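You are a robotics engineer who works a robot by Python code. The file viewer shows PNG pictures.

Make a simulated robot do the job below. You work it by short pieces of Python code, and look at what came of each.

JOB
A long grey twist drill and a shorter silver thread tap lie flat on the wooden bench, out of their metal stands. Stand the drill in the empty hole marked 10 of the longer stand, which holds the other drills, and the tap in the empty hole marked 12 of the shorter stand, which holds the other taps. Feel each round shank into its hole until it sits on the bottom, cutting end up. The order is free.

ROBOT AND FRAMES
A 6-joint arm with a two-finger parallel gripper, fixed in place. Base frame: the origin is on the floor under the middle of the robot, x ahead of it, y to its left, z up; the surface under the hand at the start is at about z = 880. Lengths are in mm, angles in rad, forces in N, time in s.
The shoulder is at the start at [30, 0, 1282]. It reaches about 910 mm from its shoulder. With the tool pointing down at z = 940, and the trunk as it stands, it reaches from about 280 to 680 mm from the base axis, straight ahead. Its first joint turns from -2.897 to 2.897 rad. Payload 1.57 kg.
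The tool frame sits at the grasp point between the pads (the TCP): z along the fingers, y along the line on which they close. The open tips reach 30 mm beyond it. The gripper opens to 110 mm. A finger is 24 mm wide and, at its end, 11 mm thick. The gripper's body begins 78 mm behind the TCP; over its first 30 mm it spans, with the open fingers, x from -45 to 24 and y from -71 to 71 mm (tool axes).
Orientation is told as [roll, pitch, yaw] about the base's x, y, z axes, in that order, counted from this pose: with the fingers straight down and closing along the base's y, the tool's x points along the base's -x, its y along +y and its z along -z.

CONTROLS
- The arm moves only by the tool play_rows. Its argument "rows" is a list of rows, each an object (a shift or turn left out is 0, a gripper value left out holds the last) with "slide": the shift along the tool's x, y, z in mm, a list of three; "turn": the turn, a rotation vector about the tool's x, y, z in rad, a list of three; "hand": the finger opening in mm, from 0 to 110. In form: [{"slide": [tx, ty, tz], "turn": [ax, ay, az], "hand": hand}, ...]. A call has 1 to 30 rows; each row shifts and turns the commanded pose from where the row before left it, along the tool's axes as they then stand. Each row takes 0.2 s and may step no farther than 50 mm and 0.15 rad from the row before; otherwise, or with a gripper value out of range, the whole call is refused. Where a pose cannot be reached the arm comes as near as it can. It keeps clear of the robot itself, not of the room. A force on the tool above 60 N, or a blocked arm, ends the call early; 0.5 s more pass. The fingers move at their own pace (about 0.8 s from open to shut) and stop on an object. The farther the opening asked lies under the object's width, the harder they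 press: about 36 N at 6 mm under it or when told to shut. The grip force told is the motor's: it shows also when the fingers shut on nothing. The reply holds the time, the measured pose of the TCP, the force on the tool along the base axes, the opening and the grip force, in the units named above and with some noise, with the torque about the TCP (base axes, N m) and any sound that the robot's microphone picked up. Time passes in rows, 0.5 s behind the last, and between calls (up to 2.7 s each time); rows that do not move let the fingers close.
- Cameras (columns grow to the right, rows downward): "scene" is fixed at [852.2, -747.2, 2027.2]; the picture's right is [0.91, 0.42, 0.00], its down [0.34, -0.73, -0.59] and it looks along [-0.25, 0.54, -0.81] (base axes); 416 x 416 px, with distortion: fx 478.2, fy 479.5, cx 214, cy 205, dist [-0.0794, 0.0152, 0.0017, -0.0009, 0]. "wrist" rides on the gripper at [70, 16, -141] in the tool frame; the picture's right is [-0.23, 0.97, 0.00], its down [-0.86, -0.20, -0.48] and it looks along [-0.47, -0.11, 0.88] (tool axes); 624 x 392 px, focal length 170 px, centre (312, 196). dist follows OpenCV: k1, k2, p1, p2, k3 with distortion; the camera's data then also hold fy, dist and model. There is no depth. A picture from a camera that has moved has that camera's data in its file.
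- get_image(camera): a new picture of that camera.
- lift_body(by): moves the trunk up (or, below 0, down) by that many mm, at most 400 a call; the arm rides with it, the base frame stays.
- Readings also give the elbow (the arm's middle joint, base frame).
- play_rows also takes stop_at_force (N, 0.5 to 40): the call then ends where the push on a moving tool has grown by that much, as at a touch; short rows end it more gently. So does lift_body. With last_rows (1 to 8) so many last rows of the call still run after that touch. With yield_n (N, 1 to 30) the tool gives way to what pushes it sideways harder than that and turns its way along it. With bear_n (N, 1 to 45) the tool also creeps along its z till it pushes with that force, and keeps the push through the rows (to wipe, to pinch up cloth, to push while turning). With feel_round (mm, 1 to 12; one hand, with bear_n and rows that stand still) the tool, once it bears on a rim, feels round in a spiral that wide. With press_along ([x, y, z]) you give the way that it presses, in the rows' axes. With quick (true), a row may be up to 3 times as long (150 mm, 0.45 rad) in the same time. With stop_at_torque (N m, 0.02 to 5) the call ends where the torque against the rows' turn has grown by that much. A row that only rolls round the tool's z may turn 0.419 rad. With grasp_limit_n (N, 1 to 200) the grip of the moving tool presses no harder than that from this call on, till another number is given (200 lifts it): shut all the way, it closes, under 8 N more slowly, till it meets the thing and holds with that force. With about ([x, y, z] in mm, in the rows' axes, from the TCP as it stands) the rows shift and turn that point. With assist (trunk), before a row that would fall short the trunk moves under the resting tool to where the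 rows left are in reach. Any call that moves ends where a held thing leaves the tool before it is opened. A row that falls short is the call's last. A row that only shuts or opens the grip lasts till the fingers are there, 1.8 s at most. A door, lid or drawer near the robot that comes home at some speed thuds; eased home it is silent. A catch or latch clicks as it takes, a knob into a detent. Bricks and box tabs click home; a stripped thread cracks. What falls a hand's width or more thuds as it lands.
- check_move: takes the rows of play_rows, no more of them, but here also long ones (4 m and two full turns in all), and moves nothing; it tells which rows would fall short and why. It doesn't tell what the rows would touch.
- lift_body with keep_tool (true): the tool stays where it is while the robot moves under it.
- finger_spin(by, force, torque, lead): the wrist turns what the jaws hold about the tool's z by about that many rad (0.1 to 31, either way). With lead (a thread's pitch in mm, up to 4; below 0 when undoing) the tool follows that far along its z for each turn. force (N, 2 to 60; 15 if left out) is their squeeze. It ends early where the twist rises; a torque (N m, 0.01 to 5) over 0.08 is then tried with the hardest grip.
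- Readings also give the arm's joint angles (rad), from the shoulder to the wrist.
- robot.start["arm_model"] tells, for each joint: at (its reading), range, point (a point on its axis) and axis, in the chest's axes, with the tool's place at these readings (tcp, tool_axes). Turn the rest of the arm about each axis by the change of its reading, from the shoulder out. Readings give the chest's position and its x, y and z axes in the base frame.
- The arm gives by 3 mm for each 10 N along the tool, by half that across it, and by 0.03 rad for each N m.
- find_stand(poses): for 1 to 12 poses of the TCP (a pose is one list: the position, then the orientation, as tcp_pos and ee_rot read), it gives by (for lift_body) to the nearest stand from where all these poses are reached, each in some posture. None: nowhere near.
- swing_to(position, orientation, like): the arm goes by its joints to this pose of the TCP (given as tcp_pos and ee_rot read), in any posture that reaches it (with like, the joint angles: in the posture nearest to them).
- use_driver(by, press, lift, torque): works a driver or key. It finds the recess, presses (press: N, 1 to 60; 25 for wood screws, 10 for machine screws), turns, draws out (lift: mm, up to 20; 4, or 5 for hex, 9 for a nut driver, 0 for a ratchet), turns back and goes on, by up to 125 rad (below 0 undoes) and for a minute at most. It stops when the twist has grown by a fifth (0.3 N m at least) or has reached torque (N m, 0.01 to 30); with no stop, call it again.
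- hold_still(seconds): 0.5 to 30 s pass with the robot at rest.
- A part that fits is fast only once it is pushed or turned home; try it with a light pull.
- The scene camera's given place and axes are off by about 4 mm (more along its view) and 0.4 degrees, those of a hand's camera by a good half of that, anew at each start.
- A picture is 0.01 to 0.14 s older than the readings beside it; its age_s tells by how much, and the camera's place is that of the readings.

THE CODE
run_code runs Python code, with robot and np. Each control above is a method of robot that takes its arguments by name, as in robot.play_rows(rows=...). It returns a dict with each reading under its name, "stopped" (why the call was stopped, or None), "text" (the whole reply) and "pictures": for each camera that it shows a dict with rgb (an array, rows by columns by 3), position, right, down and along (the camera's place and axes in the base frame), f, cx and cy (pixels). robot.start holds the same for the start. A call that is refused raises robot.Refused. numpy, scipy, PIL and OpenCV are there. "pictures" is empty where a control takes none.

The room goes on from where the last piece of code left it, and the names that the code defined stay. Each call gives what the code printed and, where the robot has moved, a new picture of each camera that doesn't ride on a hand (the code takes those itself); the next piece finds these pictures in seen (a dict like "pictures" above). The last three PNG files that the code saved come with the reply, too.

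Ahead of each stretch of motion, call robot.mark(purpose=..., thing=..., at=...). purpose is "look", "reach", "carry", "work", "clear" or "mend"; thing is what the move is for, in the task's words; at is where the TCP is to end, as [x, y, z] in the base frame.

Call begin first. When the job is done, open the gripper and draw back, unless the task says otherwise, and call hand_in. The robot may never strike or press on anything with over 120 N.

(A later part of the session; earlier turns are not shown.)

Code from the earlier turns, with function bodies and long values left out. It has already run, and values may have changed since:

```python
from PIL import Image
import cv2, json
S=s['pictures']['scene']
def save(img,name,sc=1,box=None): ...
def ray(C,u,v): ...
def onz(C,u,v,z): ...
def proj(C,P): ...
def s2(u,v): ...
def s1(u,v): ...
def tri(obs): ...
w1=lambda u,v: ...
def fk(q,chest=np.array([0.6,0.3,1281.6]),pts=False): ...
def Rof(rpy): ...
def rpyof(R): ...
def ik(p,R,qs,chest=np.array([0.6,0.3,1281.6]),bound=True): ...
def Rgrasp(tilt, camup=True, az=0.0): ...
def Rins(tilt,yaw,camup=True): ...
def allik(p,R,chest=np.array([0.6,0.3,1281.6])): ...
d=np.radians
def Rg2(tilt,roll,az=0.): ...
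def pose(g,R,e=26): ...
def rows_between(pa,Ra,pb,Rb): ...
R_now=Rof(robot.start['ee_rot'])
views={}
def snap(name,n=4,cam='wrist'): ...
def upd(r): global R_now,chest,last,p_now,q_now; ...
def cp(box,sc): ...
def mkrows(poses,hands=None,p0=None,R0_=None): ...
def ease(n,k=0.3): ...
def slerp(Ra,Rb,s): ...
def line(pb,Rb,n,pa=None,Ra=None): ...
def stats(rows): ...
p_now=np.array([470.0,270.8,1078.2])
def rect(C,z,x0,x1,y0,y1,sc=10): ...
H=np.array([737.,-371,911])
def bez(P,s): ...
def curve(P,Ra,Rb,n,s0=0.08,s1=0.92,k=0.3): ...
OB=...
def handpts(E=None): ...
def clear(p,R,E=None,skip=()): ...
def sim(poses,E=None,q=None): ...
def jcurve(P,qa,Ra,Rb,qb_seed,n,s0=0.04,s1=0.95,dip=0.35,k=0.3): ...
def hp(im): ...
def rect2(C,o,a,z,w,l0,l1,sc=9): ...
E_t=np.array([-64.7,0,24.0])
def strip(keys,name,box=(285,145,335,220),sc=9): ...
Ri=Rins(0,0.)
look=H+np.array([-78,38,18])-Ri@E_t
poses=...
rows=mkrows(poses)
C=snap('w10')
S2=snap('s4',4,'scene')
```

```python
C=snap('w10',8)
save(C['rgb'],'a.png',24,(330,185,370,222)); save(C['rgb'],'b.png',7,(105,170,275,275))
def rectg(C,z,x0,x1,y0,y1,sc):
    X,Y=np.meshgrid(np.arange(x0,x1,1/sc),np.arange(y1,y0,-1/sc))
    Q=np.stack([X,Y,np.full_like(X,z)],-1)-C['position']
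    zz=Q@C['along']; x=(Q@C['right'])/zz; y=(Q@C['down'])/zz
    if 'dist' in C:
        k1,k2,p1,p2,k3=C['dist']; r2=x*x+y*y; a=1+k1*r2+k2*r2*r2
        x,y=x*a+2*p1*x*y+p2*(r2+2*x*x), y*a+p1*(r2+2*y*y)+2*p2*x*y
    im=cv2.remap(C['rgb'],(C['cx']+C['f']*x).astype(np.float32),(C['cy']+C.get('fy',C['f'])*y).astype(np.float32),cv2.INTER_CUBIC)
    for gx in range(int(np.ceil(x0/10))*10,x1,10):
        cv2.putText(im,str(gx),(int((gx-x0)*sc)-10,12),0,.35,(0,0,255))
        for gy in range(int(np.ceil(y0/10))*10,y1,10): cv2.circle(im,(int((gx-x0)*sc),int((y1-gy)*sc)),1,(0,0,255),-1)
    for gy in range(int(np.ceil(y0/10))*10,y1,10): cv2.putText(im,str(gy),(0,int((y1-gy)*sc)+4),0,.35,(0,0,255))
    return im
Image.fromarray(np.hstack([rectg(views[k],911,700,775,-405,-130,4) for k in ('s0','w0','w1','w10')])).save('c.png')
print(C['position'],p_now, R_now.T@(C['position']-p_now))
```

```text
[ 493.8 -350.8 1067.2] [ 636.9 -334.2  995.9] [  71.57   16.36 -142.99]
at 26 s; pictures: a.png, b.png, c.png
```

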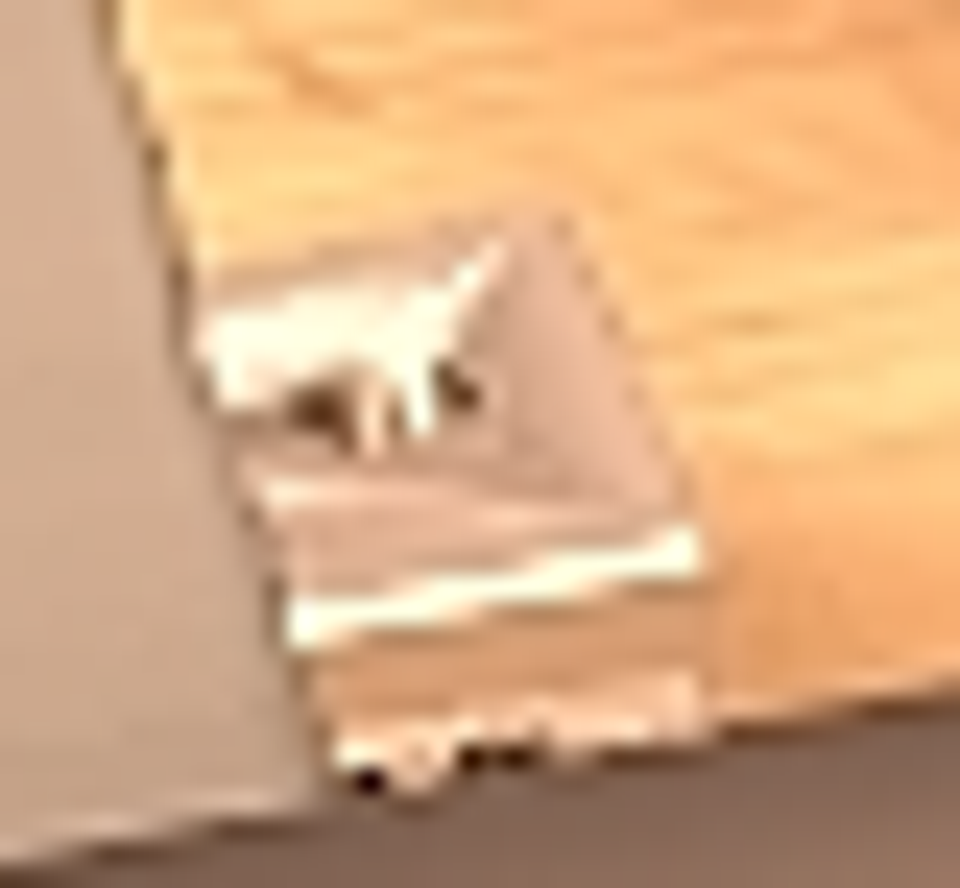

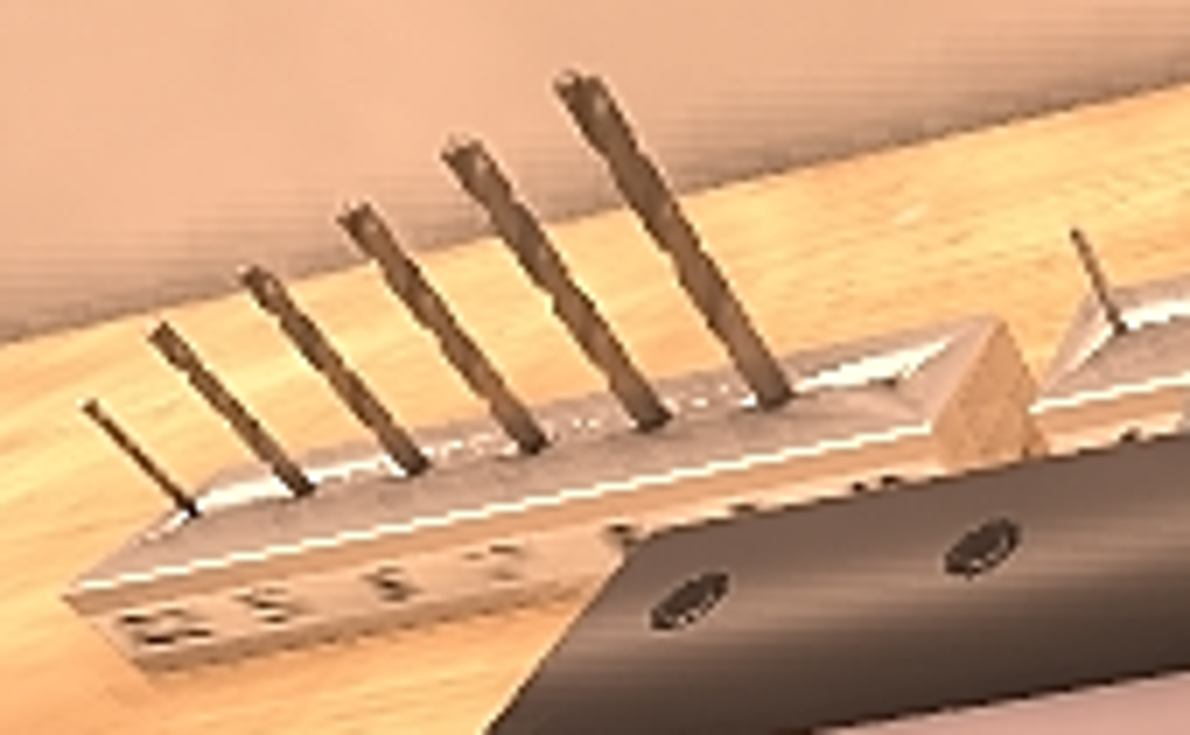

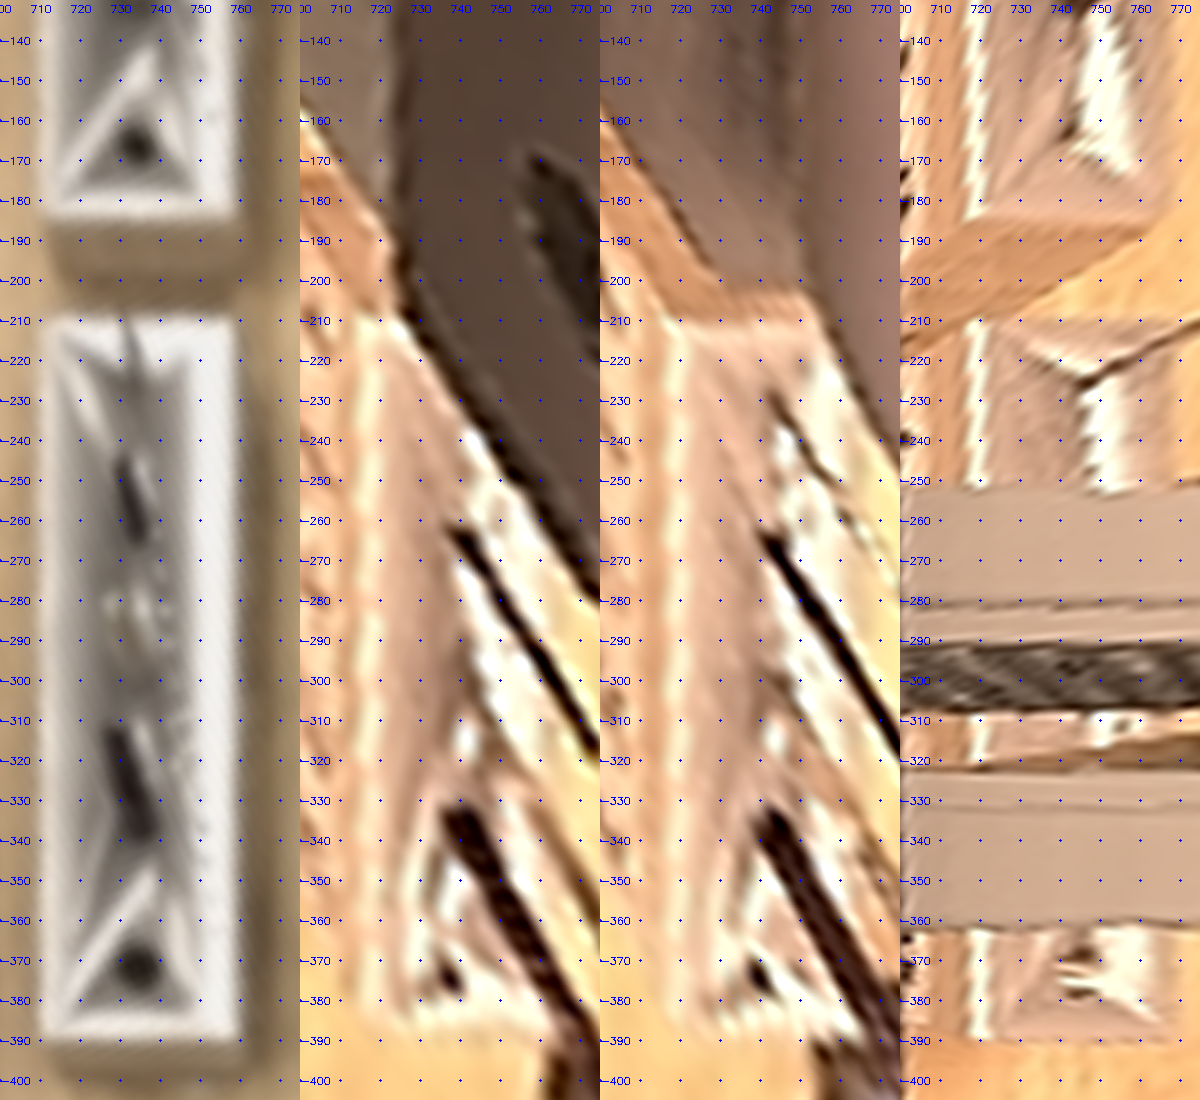

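```python
c=cp((105,170),7)
for b,t in (((145,671),(63,596)),):
    B=onz(C,*c(*b),880);o,dd=ray(C,*c(*t)); k=((B-o)[:2]@dd[:2])/(dd[:2]@dd[:2]); print(B,o+k*dd)
for p in ((300,638),(450,606),(560,583)): print('bottom',onz(C,*c(*p),880))
for z in (910,912,914):
    print(z,[onz(C,*c(*p),z).round(1) for p in ((190,512),(303,493),(418,470),(536,447),(655,422),(774,402),(893,383),(1120,328))])
S4=snap('s4',10,'scene')
def overlay(Cc,box,sc,segs,col=(255,0,0)):
    im=np.array(Image.fromarray(Cc['rgb']).crop(box).resize(((box[2]-box[0])*sc,(box[3]-box[1])*sc),Image.BICUBIC))
    for a,b in segs:
        pa=(proj(Cc,a)+.5-box[:2])*sc; pb=(proj(Cc,b)+.5-box[:2])*sc
        cv2.line(im,tuple(map(int,pa.round())),tuple(map(int,pb.round())),col,1,cv2.LINE_AA)
    return im
def fingersegs(p,R,gap,E=None,L=90):
    segs=[]
    for s in (-1,1):
        cs=[(12,s*gap/2),(12,s*(gap/2+11)),(-12,s*(gap/2+11)),(-12,s*gap/2)]
        for i in range(4):
            segs.append((p+R@np.r_[cs[i],30],p+R@np.r_[cs[(i+1)%4],30]))
            if i<3: segs.append((p+R@np.r_[cs[i],30],p+R@np.r_[cs[i],-5]))
    if E is not None: segs.append((p+R@E,p+R@(E+(L,0,0))))
    return segs
pm=np.array([635.6,-334,995.6])
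box=(180,285,235,335)
Image.fromarray(overlay(S4,box,20,fingersegs(pm,Ri,10.7,E_t))).save('a.png')
Image.fromarray(overlay(S4,box,20,[])).save('b.png')
print(fk(q_now,chest)[0])
```

```text
[717.81  65.25 880.  ] [717.94  65.19 909.79]
bottom [720.08  17.94 880.  ]
bottom [722.27 -26.95 880.  ]
bottom [723.65 -59.49 880.  ]
910 [array([746.9,  57.3, 910. ]), array([745.4,  18.5, 910. ]), array([745.8, -18. , 910. ]), array([745.9, -54.9, 910. ]), array([746.9, -90.6, 910. ]), array([ 745.4, -127.1,  910. ]), array([ 743.4, -162.5,  910. ]), array([ 748.8, -224.5,  910. ])]
912 [array([743.7,  52.1, 912. ]), array([742.2,  13.8, 912. ]), array([742.6, -22.3, 912. ]), array([742.7, -58.7, 912. ]), array([743.7, -93.9, 912. ]), array([ 742.2, -129.9,  912. ]), array([ 740.2, -164.9,  912. ]), array([ 745.5, -226.1,  912. ])]
914 [array([740.5,  46.9, 914. ]), array([739. ,   9.1, 914. ]), array([739.4, -26.5, 914. ]), array([739.5, -62.4, 914. ]), array([740.4, -97.2, 914. ]), array([ 739. , -132.8,  914. ]), array([ 737.1, -167.3,  914. ]), array([ 742.3, -227.7,  914. ])]
[ 636.64 -332.85  997.12]
at 26 s; pictures: a.png, b.png
```

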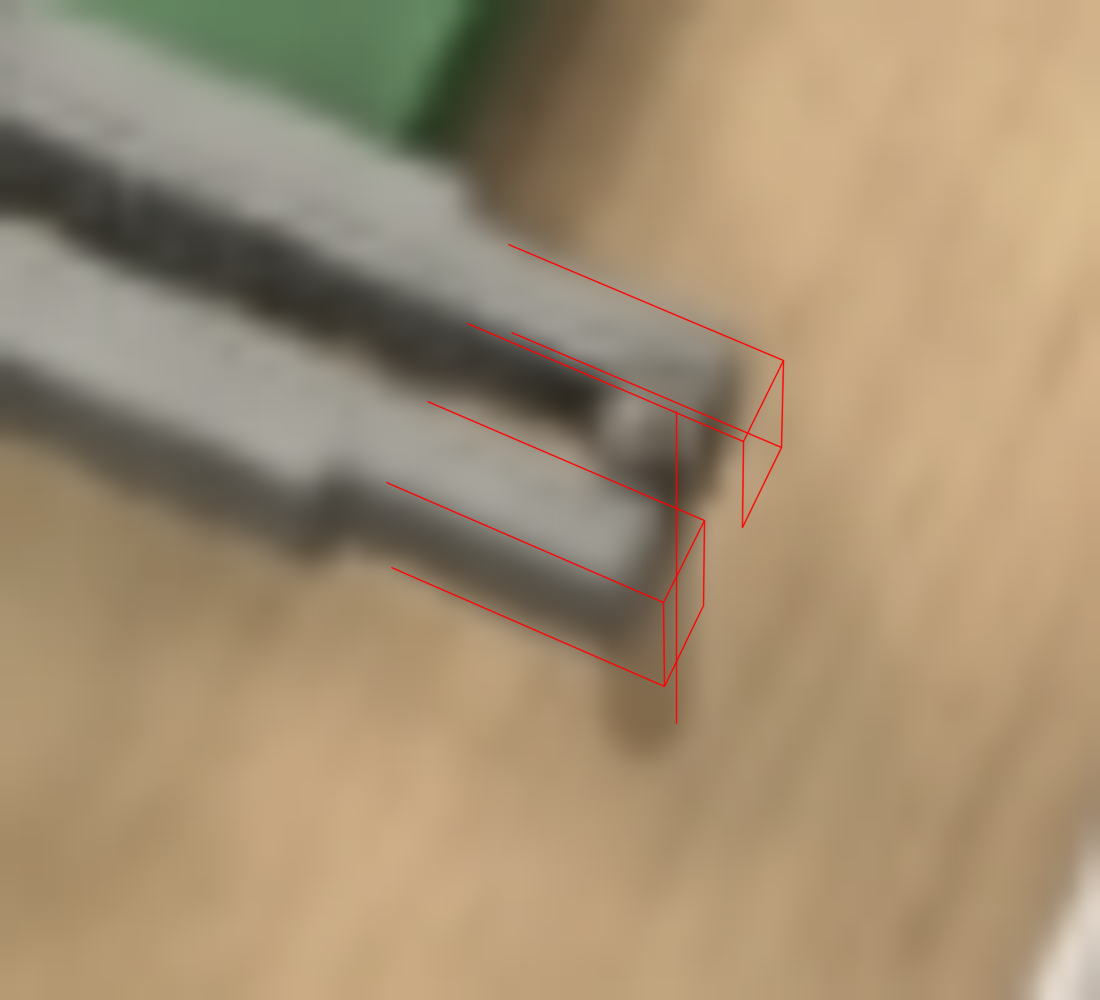

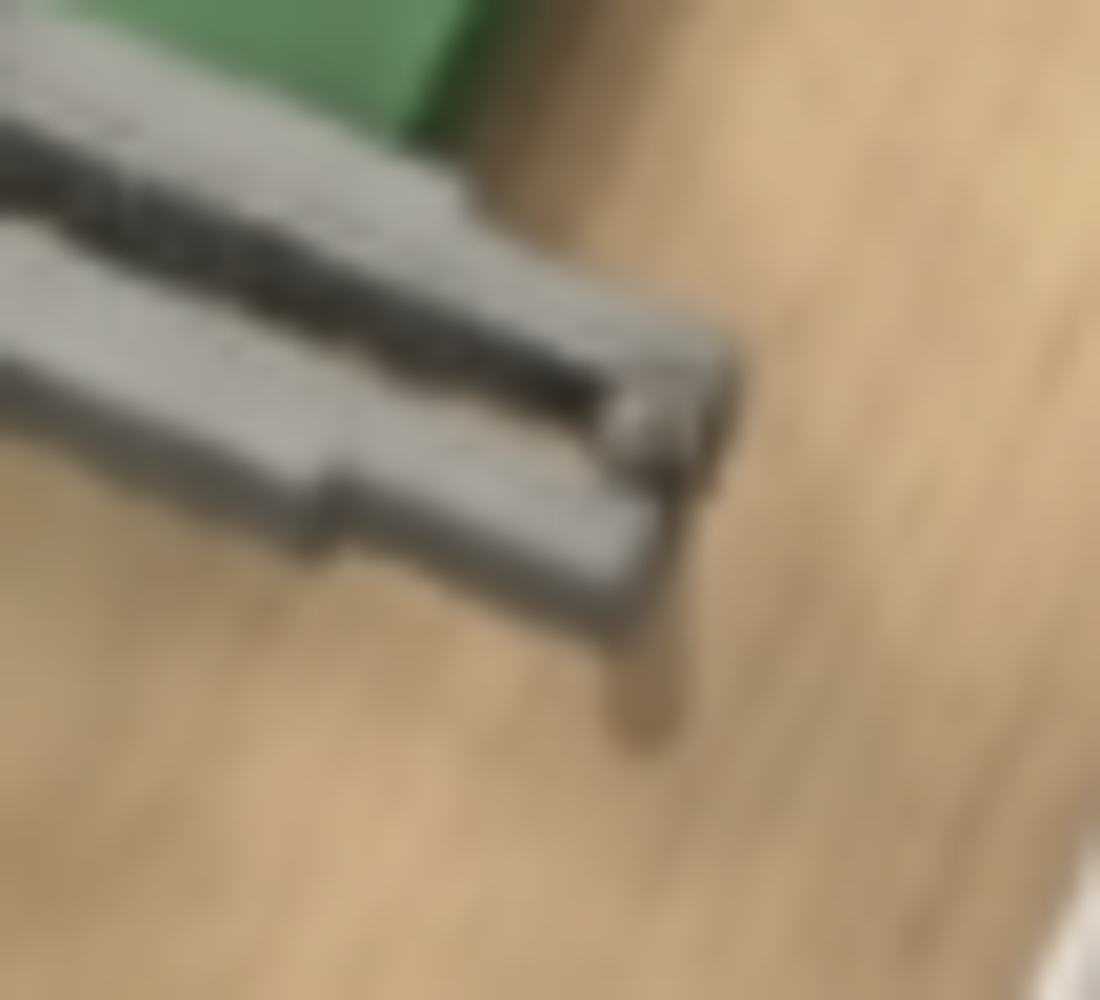

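```python
H=np.array([739.5,-371.8,911])
tgt=H+(0,0,5)-Ri@E_t; print(tgt)
p_now=pm.copy()
poses=curve([p_now,p_now+(25,-30,0),tgt+(-25,0,12),tgt],R_now,Ri,9,0,0.8)
rows=mkrows(poses); stats(rows); sim(poses,E_t)
upd(robot.play_rows(rows=rows)); print(R_now*1000)
S5=snap('s5',10,'scene'); C=snap('w11')
box=(205,320,260,370)
Image.fromarray(np.hstack([overlay(S5,box,11,[]),overlay(S4,box,11,[])])).save('a.png'); save(C['rgb'],'w.png',2)
print(C['position']-Ri@np.array([70,16,-141]))
```

```text
[ 715.5 -371.8  980.7]
9 rows; max step 13.2 max turn 0.001
[ 638. -337.  996.] [ 0.75  1.16  0.    1.54  1.91  1.49 -0.12] 0.0 dq 0.02 (30, 0)
[ 645. -344.  995.] [ 0.75  1.18  0.    1.49  1.91  1.46 -0.09] 0.0 dq 0.05 (30, 0)
[ 655. -353.  995.] [ 0.75  1.2   0.    1.43  1.92  1.43 -0.04] 0.0 dq 0.06 (30, 0)
[ 666. -360.  994.] [0.74 1.23 0.   1.36 1.92 1.39 0.  ] 0.0 dq 0.07 (27, 3)
[ 678. -365.  992.] [0.74 1.26 0.   1.29 1.93 1.35 0.05] 0.0 dq 0.07 (18, 3)
[ 690. -369.  990.] [0.73 1.29 0.   1.22 1.94 1.31 0.09] 0.0 dq 0.07 (12, 3)
[ 703. -371.  986.] [0.71 1.32 0.   1.14 1.95 1.27 0.13] 0.0 dq 0.07 (6, 5)
[ 712. -372.  982.] [0.7  1.35 0.   1.08 1.96 1.24 0.16] 0.0 dq 0.06 (3, 5)
[ 716. -372.  981.] [0.7  1.37 0.   1.06 1.96 1.23 0.17] 0.0 dq 0.02 (2, 5)
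clock: 28.4
tcp_pos: [715.3, -372.2, 981.4]
ee_rot: [3.061, 1.569, -0.075]
force: [0.5, -0.3, -0.1]
torque: [0.03, -0.01, 0.01]
finger_gap: 10.7
grasp_force: 35.8
joint angles: [0.7, 1.363, 0.0, 1.066, 1.962, 1.236, 0.166]
elbow: [289.9, -223.7, 1196.8]
joints allow a turn about the tool's z of: [2.793, -3.142]
trunk travel left (down, up): [-155.0, 435.0]
chest position: [0.4, 0.8, 1162.3]
chest axes: [[1.0, 0.0, -0.0002], [0.0, 1.0, 0.0001], [0.0002, -0.0001, 1.0]]
[[  -1.79    5.59  999.98]
 [   0.13 -999.98    5.59]
 [1000.      0.14    1.79]]
[ 715.2 -372.2  981.8]
at 28 s; pictures: scene, a.png, w.png
```

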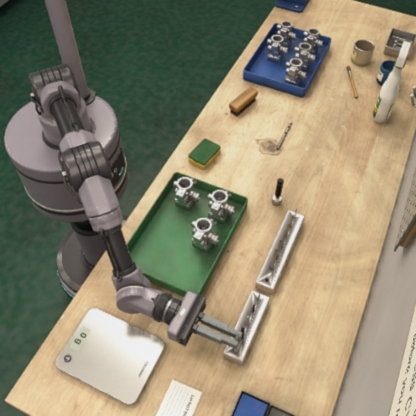

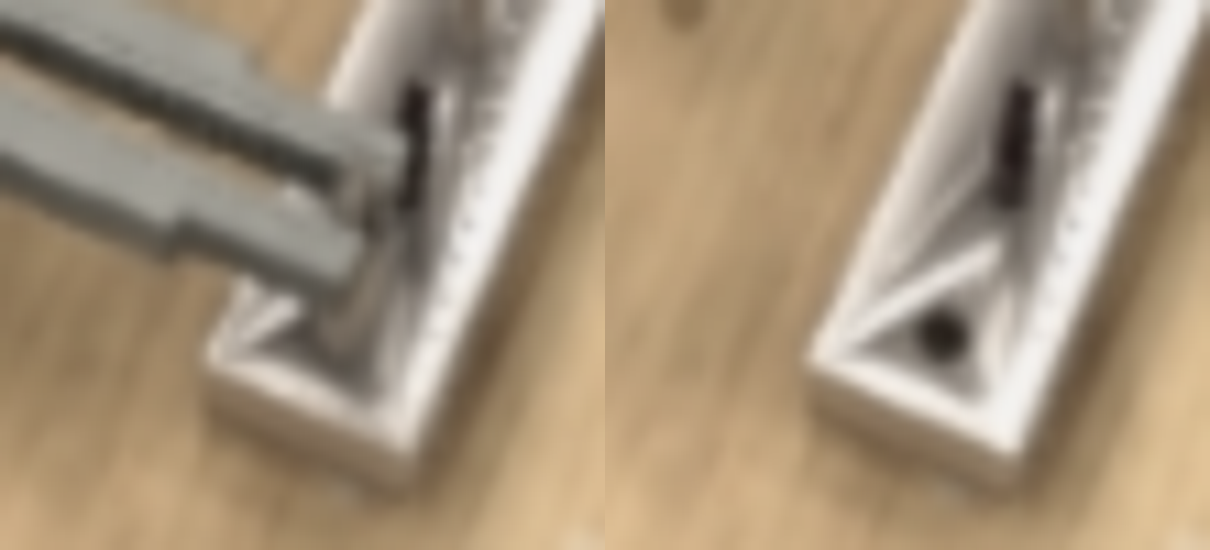

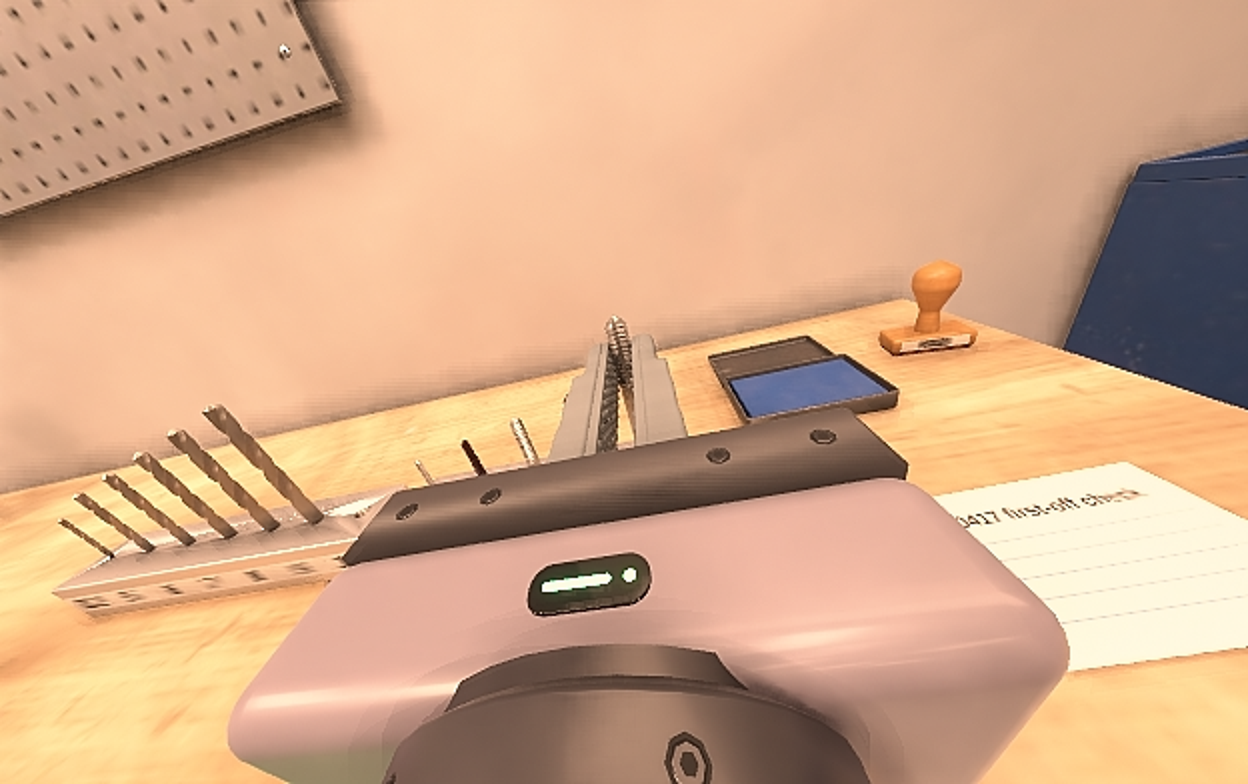

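```python
robot.mark(purpose='work',thing='thread tap into hole 12',at=[715.5,-371.8,950.0])
upd(robot.play_rows(rows=[{}]*5,bear_n=8,feel_round=4,press_along=[-1,0,0])); print(R_now*1000)
S6=snap('s6',6,'scene'); C=snap('w12')
Image.fromarray(np.hstack([overlay(S6,box,11,[]),overlay(S5,box,11,[])])).save('a.png'); strip(['w11','w12'],'b.png',sc=12)
```

```text
clock: 34.6
tcp_pos: [712.9, -372.7, 952.1]
ee_rot: [-3.086, 1.556, 0.058]
force: [-1.2, -0.2, 3.0]
mean force: [-0.23, 0.22, 3.95]
torque: [0.09, 0.02, 0.03]
finger_gap: 10.7
grasp_force: 36.0
joint angles: [0.703, 1.449, 0.0, 0.991, 1.962, 1.257, 0.148]
elbow: [292.9, -222.7, 1165.4]
joints allow a turn about the tool's z of: [2.793, -3.142]
the tool went since the first touch: [-2.1, -1.2, -27.9]
trunk travel left (down, up): [-155.0, 435.0]
chest position: [-1.1, 0.0, 1162.4]
chest axes: [[1.0, 0.0, 0.0005], [0.0, 1.0, -0.0002], [-0.0005, 0.0002, 1.0]]
stopped in row 5: it sank and bears again, or is held from two sides; the commanded pose is now the measured one
[[  -14.77     2.41   999.89]
 [   -0.86 -1000.       2.4 ]
 [  999.89    -0.82    14.77]]
at 35 s; pictures: scene, a.png, b.png
```

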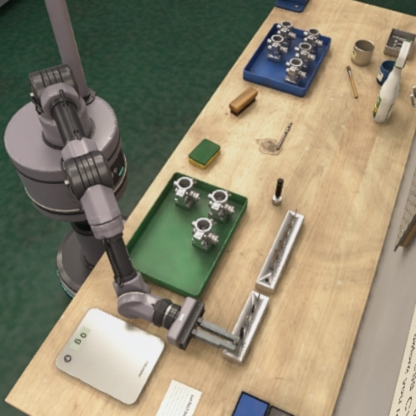

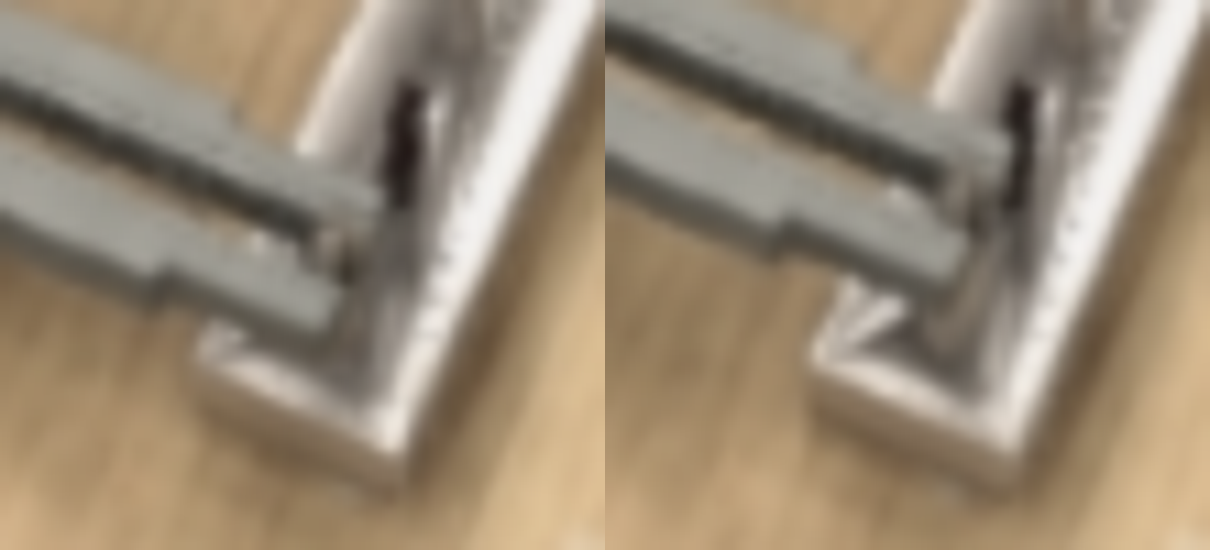

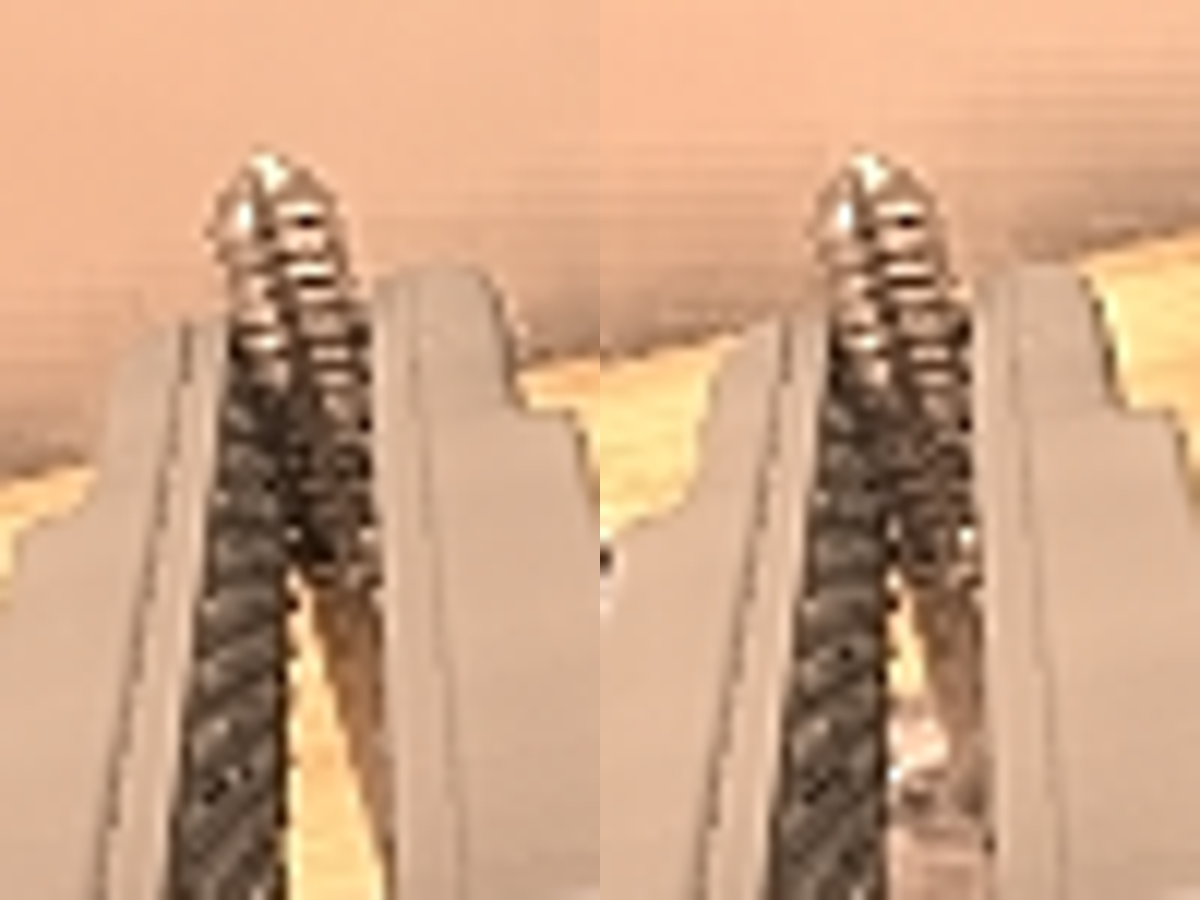

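```python
robot.mark(purpose='clear',thing='thread tap',at=[665,-372,965])
upd(robot.play_rows(rows=[{'hand':21}]))
C=snap('w13'); strip(['w12','w13'],'b.png',sc=12); print(views['w12']['position'],C['position'],views['w12']['along']*1000,C['along']*1000)
save(C['rgb'],'w.png',2)
```

```text
clock: 35.8
tcp_pos: [712.8, -372.6, 952.1]
ee_rot: [3.122, 1.556, -0.019]
force: [-0.4, -1.2, -0.2]
mean force: [-0.07, -0.26, 0.32]
torque: [0.0, 0.05, 0.01]
finger_gap: 20.7
grasp_force: 0.1
joint angles: [0.703, 1.447, 0.0, 0.997, 1.963, 1.26, 0.143]
elbow: [294.8, -224.2, 1169.4]
joints allow a turn about the tool's z of: [2.793, -3.142]
trunk travel left (down, up): [-155.0, 435.0]
chest position: [-0.6, -0.2, 1162.5]
chest axes: [[1.0, 0.0, 0.0], [0.0, 1.0, 0.0], [0.0, 0.0, 1.0]]
[ 570.6 -389.4 1020.3] [ 570.5 -389.2 1020.3] [ 884.3  108.6 -454.2] [ 884.5  107.5 -454. ]
at 36 s; pictures: scene, b.png, w.png
```

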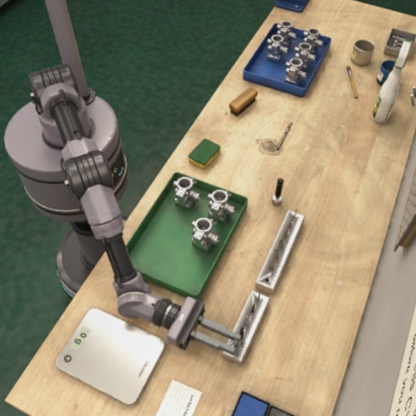

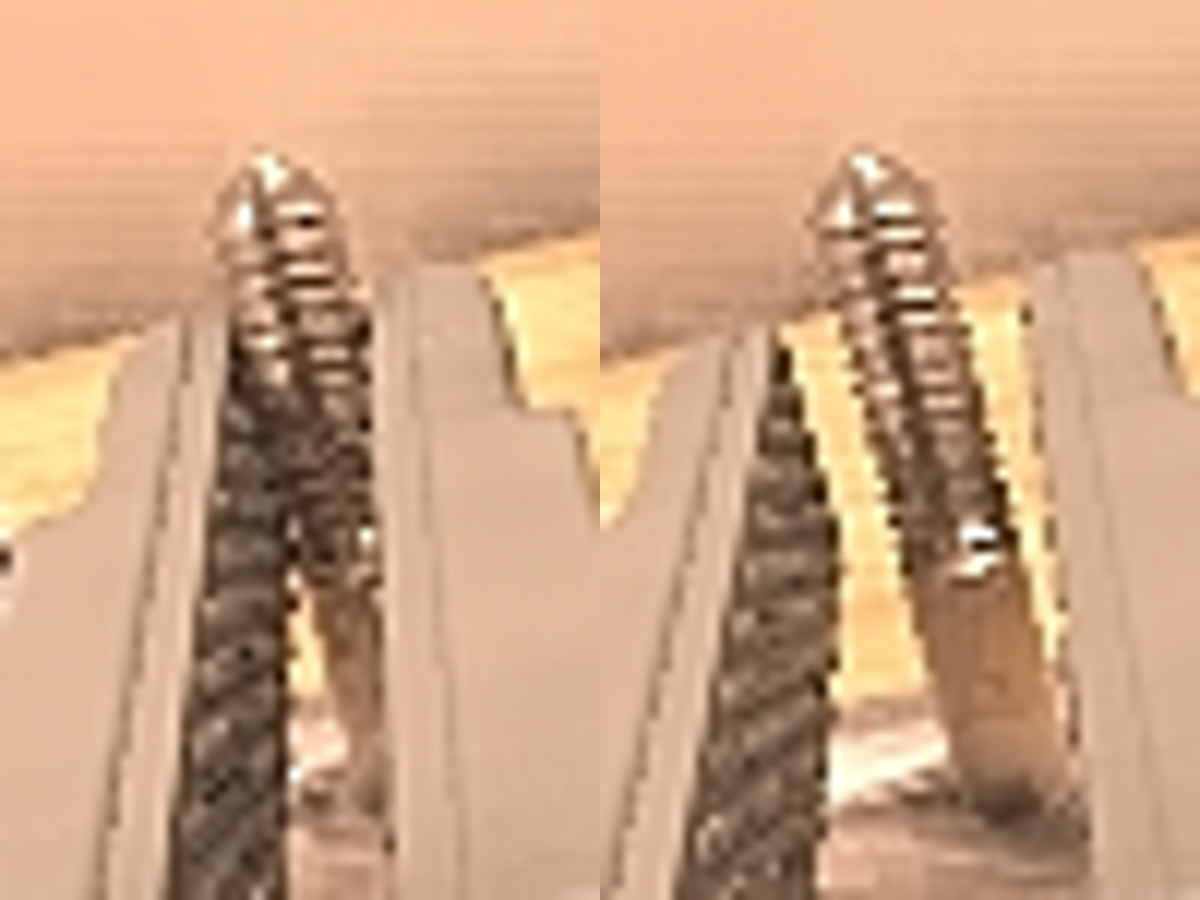

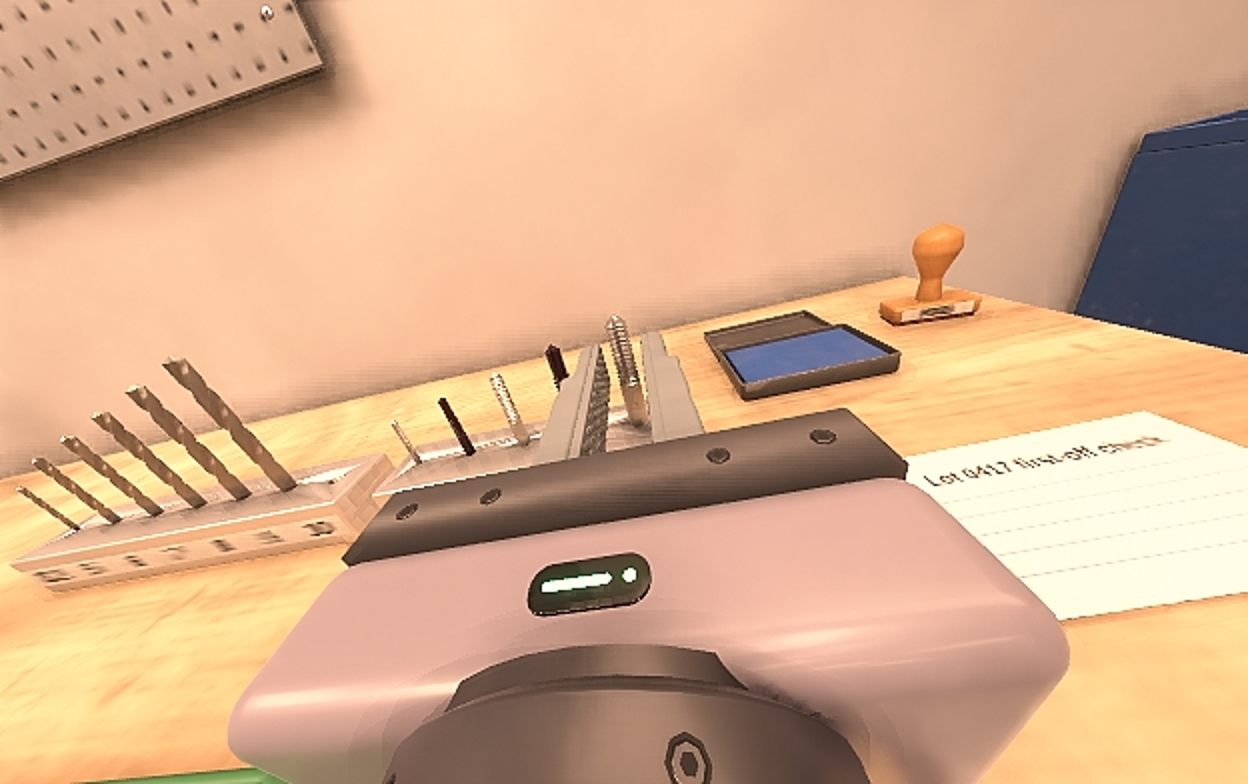

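```python
C13=snap('w13',6)
Sc=dict(views['s4']); Sc['cx']=214-1.9; Sc['cy']=205-0.6   # bias found at the tap hole
print('tap hole',onz(Sc,*proj(S,(734.5,-371.5,911)),912),'drill hole',onz(Sc,*proj(S,(734.2,-166.2,911)),912))
save(views['s0']['rgb'],'a.png',10,(110,240,220,310))
Image.fromarray(np.hstack([rectg(views[k],912,700,775,-200,-80,5) for k in ('w10','w11','w13')])).save('c.png')
save(C13['rgb'],'b.png',6,(0,165,200,305))
```

```text
tap hole [ 739.24 -371.28  912.  ] drill hole [ 739.38 -166.28  912.  ]
at 36 s; pictures: a.png, c.png, b.png
```

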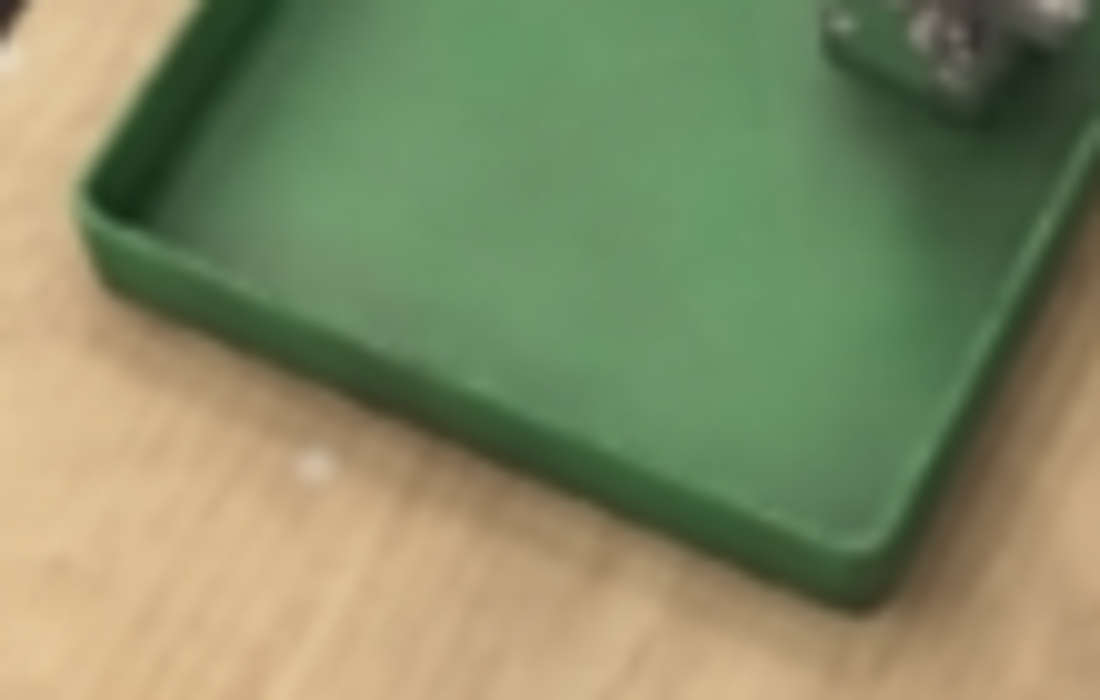

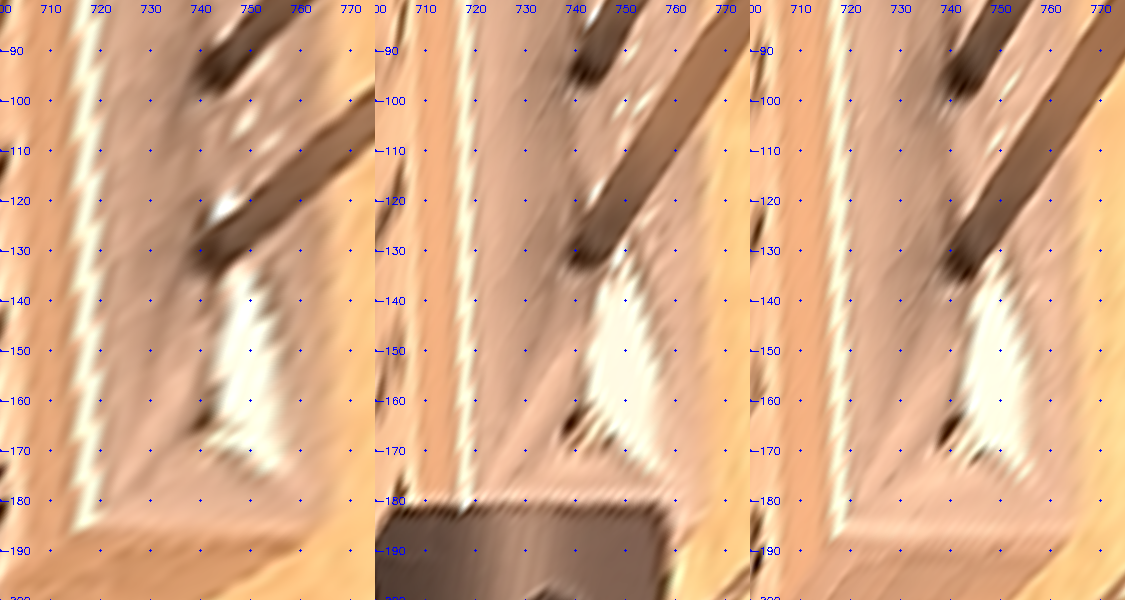

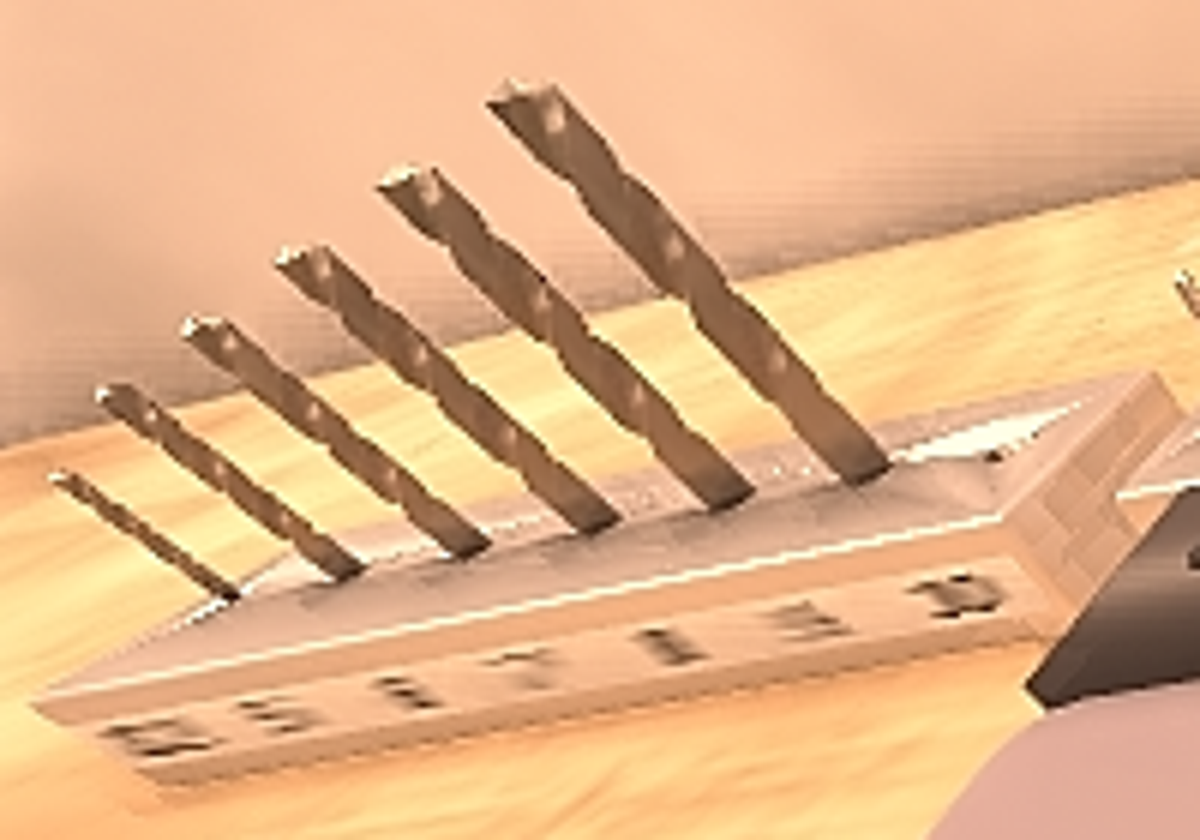

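```python
c=cp((110,240),10)
for b,t in (((858,617),(853,553)),((110,297),(82,215))):
    B=onz(Sc,*c(*b),880);o,dd=ray(Sc,*c(*t)); k=((B-o)[:2]@dd[:2])/(dd[:2]@dd[:2]); print(B,o+k*dd)
HD=np.array([739.5,-166.2,912])
def armpts(p,R,q):
    P=[p+R@np.array(v,float) for v in [(x,y,z) for x in (-26,24) for y in np.linspace(-71,71,9) for z in (-78,-108,-135)]]
    P+=[p+R@np.array(v,float) for v in [(-45,y,z) for y in np.linspace(-45,45,5) for z in (-78,-108,-135)]]
    P+=[p+R@np.array((38*np.cos(a),38*np.sin(a),z)) for a in np.arange(0,6.28,.3) for z in np.arange(-140,-245,-15)]
    _,_,J=fk(q,chest,True); f=J[5]-J[4]; f/=np.linalg.norm(f); n=np.cross(f,R[:,2]); n/=np.linalg.norm(n); m=np.cross(n,f)
    P+=[J[5]+s*48*n+35*(np.cos(a)*f+np.sin(a)*m) for s in (-1,1) for a in np.arange(0,6.28,.3)]
    return np.array(P)
def dist(Wp):
    out=[]
    for ((x0,x1),(y0,y1),z) in OB:
        dx=np.maximum(0,np.maximum(x0-Wp[:,0],Wp[:,0]-x1));dy=np.maximum(0,np.maximum(y0-Wp[:,1],Wp[:,1]-y1));dz=np.maximum(0,Wp[:,2]-z)
        out.append(round(np.sqrt(dx**2+dy**2+dz**2).min()))
    return out
OB[0]=((352,594),(-287,66),916); OB[5]=((730,746),(-380,-222),980)
for s in (66,72,78):
    for yw in (35,40,45,50):
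        R=Rins(0,d(yw)); p=np.array([HD[0],HD[1],886+s])-26.5*R[:,2]
        q,e=ik(p,R,[.6,1.5,0,.8,1.2,1.3,.3],chest); print(s,yw,q,round(e,1),dist(armpts(p,R,q))[:8])
for s,ro in ((66,3),(66,4),(72,4),(72,5),(78,5),(78,6)):
    R=Rg2(0,d(ro)); p=np.array([598.3,300+s,885.5])-26.5*R[:,2]
    q,e=ik(p,R,[-0.6,1.4,0,.6,-.3,1.2,2.1],chest); print(s,ro,q,round(e,1))
```

```text
[ 590.86 -285.37  880.  ] [ 590.71 -285.46  918.03]
[ 365.7  -286.67  880.  ] [ 365.45 -286.94  925.11]
66 35 [0.58 1.47 0.   0.94 1.39 1.57 0.24] 0.0 [0, 40, 245, 22, 107, 35, 70, 14]
66 40 [0.59 1.55 0.   0.73 1.27 1.63 0.35] 0.0 [0, 53, 256, 15, 109, 25, 68, 13]
66 45 [0.6  1.79 0.   0.22 1.14 1.68 0.62] 0.3 [0, 60, 267, 13, 111, 14, 43, 14]
66 50 [0.6  1.78 0.   0.22 1.09 1.72 0.62] 14.4 [7, 70, 277, 5, 113, 3, 38, 21]
72 35 [0.58 1.45 0.   0.96 1.39 1.57 0.24] 0.0 [0, 40, 245, 26, 107, 35, 74, 20]
72 40 [0.59 1.54 0.   0.75 1.27 1.63 0.35] 0.0 [0, 53, 256, 20, 109, 25, 71, 19]
72 45 [0.6  1.71 0.   0.35 1.15 1.69 0.55] 0.0 [0, 60, 267, 15, 111, 14, 45, 19]
72 50 [0.6  1.77 0.   0.22 1.09 1.72 0.62] 13.2 [7, 70, 277, 5, 113, 3, 37, 26]
78 35 [0.58 1.43 0.   0.97 1.39 1.57 0.24] 0.0 [1, 40, 245, 30, 107, 35, 79, 26]
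78 40 [0.59 1.52 0.   0.77 1.27 1.63 0.35] 0.0 [3, 53, 256, 24, 109, 25, 74, 25]
78 45 [0.6  1.67 0.   0.42 1.15 1.69 0.53] 0.0 [3, 60, 267, 16, 111, 14, 46, 25]
78 50 [0.6  1.76 0.   0.22 1.08 1.73 0.63] 12.1 [8, 70, 277, 8, 113, 3, 38, 32]
66 3 [-0.58  1.48  0.    0.22 -0.54  1.68  1.65] 0.6
66 4 [-0.59  1.39  0.    0.41 -0.49  1.53  1.72] 0.0
72 4 [-0.59  1.48  0.    0.22 -0.54  1.66  1.67] 0.2
72 5 [-0.6   1.38  0.    0.43 -0.49  1.5   1.75] 0.0
78 5 [-0.61  1.46  0.    0.26 -0.53  1.61  1.71] 0.0
78 6 [-0.61  1.37  0.    0.44 -0.49  1.47  1.77] 0.0
at 36 s; pictures: none, as the robot has not moved
```

```python
def boxsegs(p,R,xr,yr,zr):
    import itertools
    V=list(itertools.product(xr,yr,zr)); segs=[]
    for i,a in enumerate(V):
        for b in V[i+1:]:
            if sum(u!=v for u,v in zip(a,b))==1: segs.append((p+R@np.array(a,float),p+R@np.array(b,float)))
    return segs
def cor(k): return dict(views[k],cx=214-1.9,cy=205-0.3)
p3=np.array([517.7,204.8,1042.7]);R3=Rof([0.132,0.163,-1.625])
box=(205,35,275,140)
Image.fromarray(np.hstack([overlay(cor('s3'),box,9,[]),overlay(cor('s3'),box,9,boxsegs(p3,R3,(-45,24),(-71,71),(-78,-108)))])).save('a.png')
p1=np.array([470.3,270.8,1078.5]);R1=Rof([0,0,0])
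box=(210,20,280,125)
Image.fromarray(np.hstack([overlay(cor('s1'),box,9,[]),overlay(cor('s1'),box,9,boxsegs(p1,R1,(-45,-24),(-25,25),(-78,-120)))])).save('b.png')
```

```text
at 36 s; pictures: a.png, b.png
```

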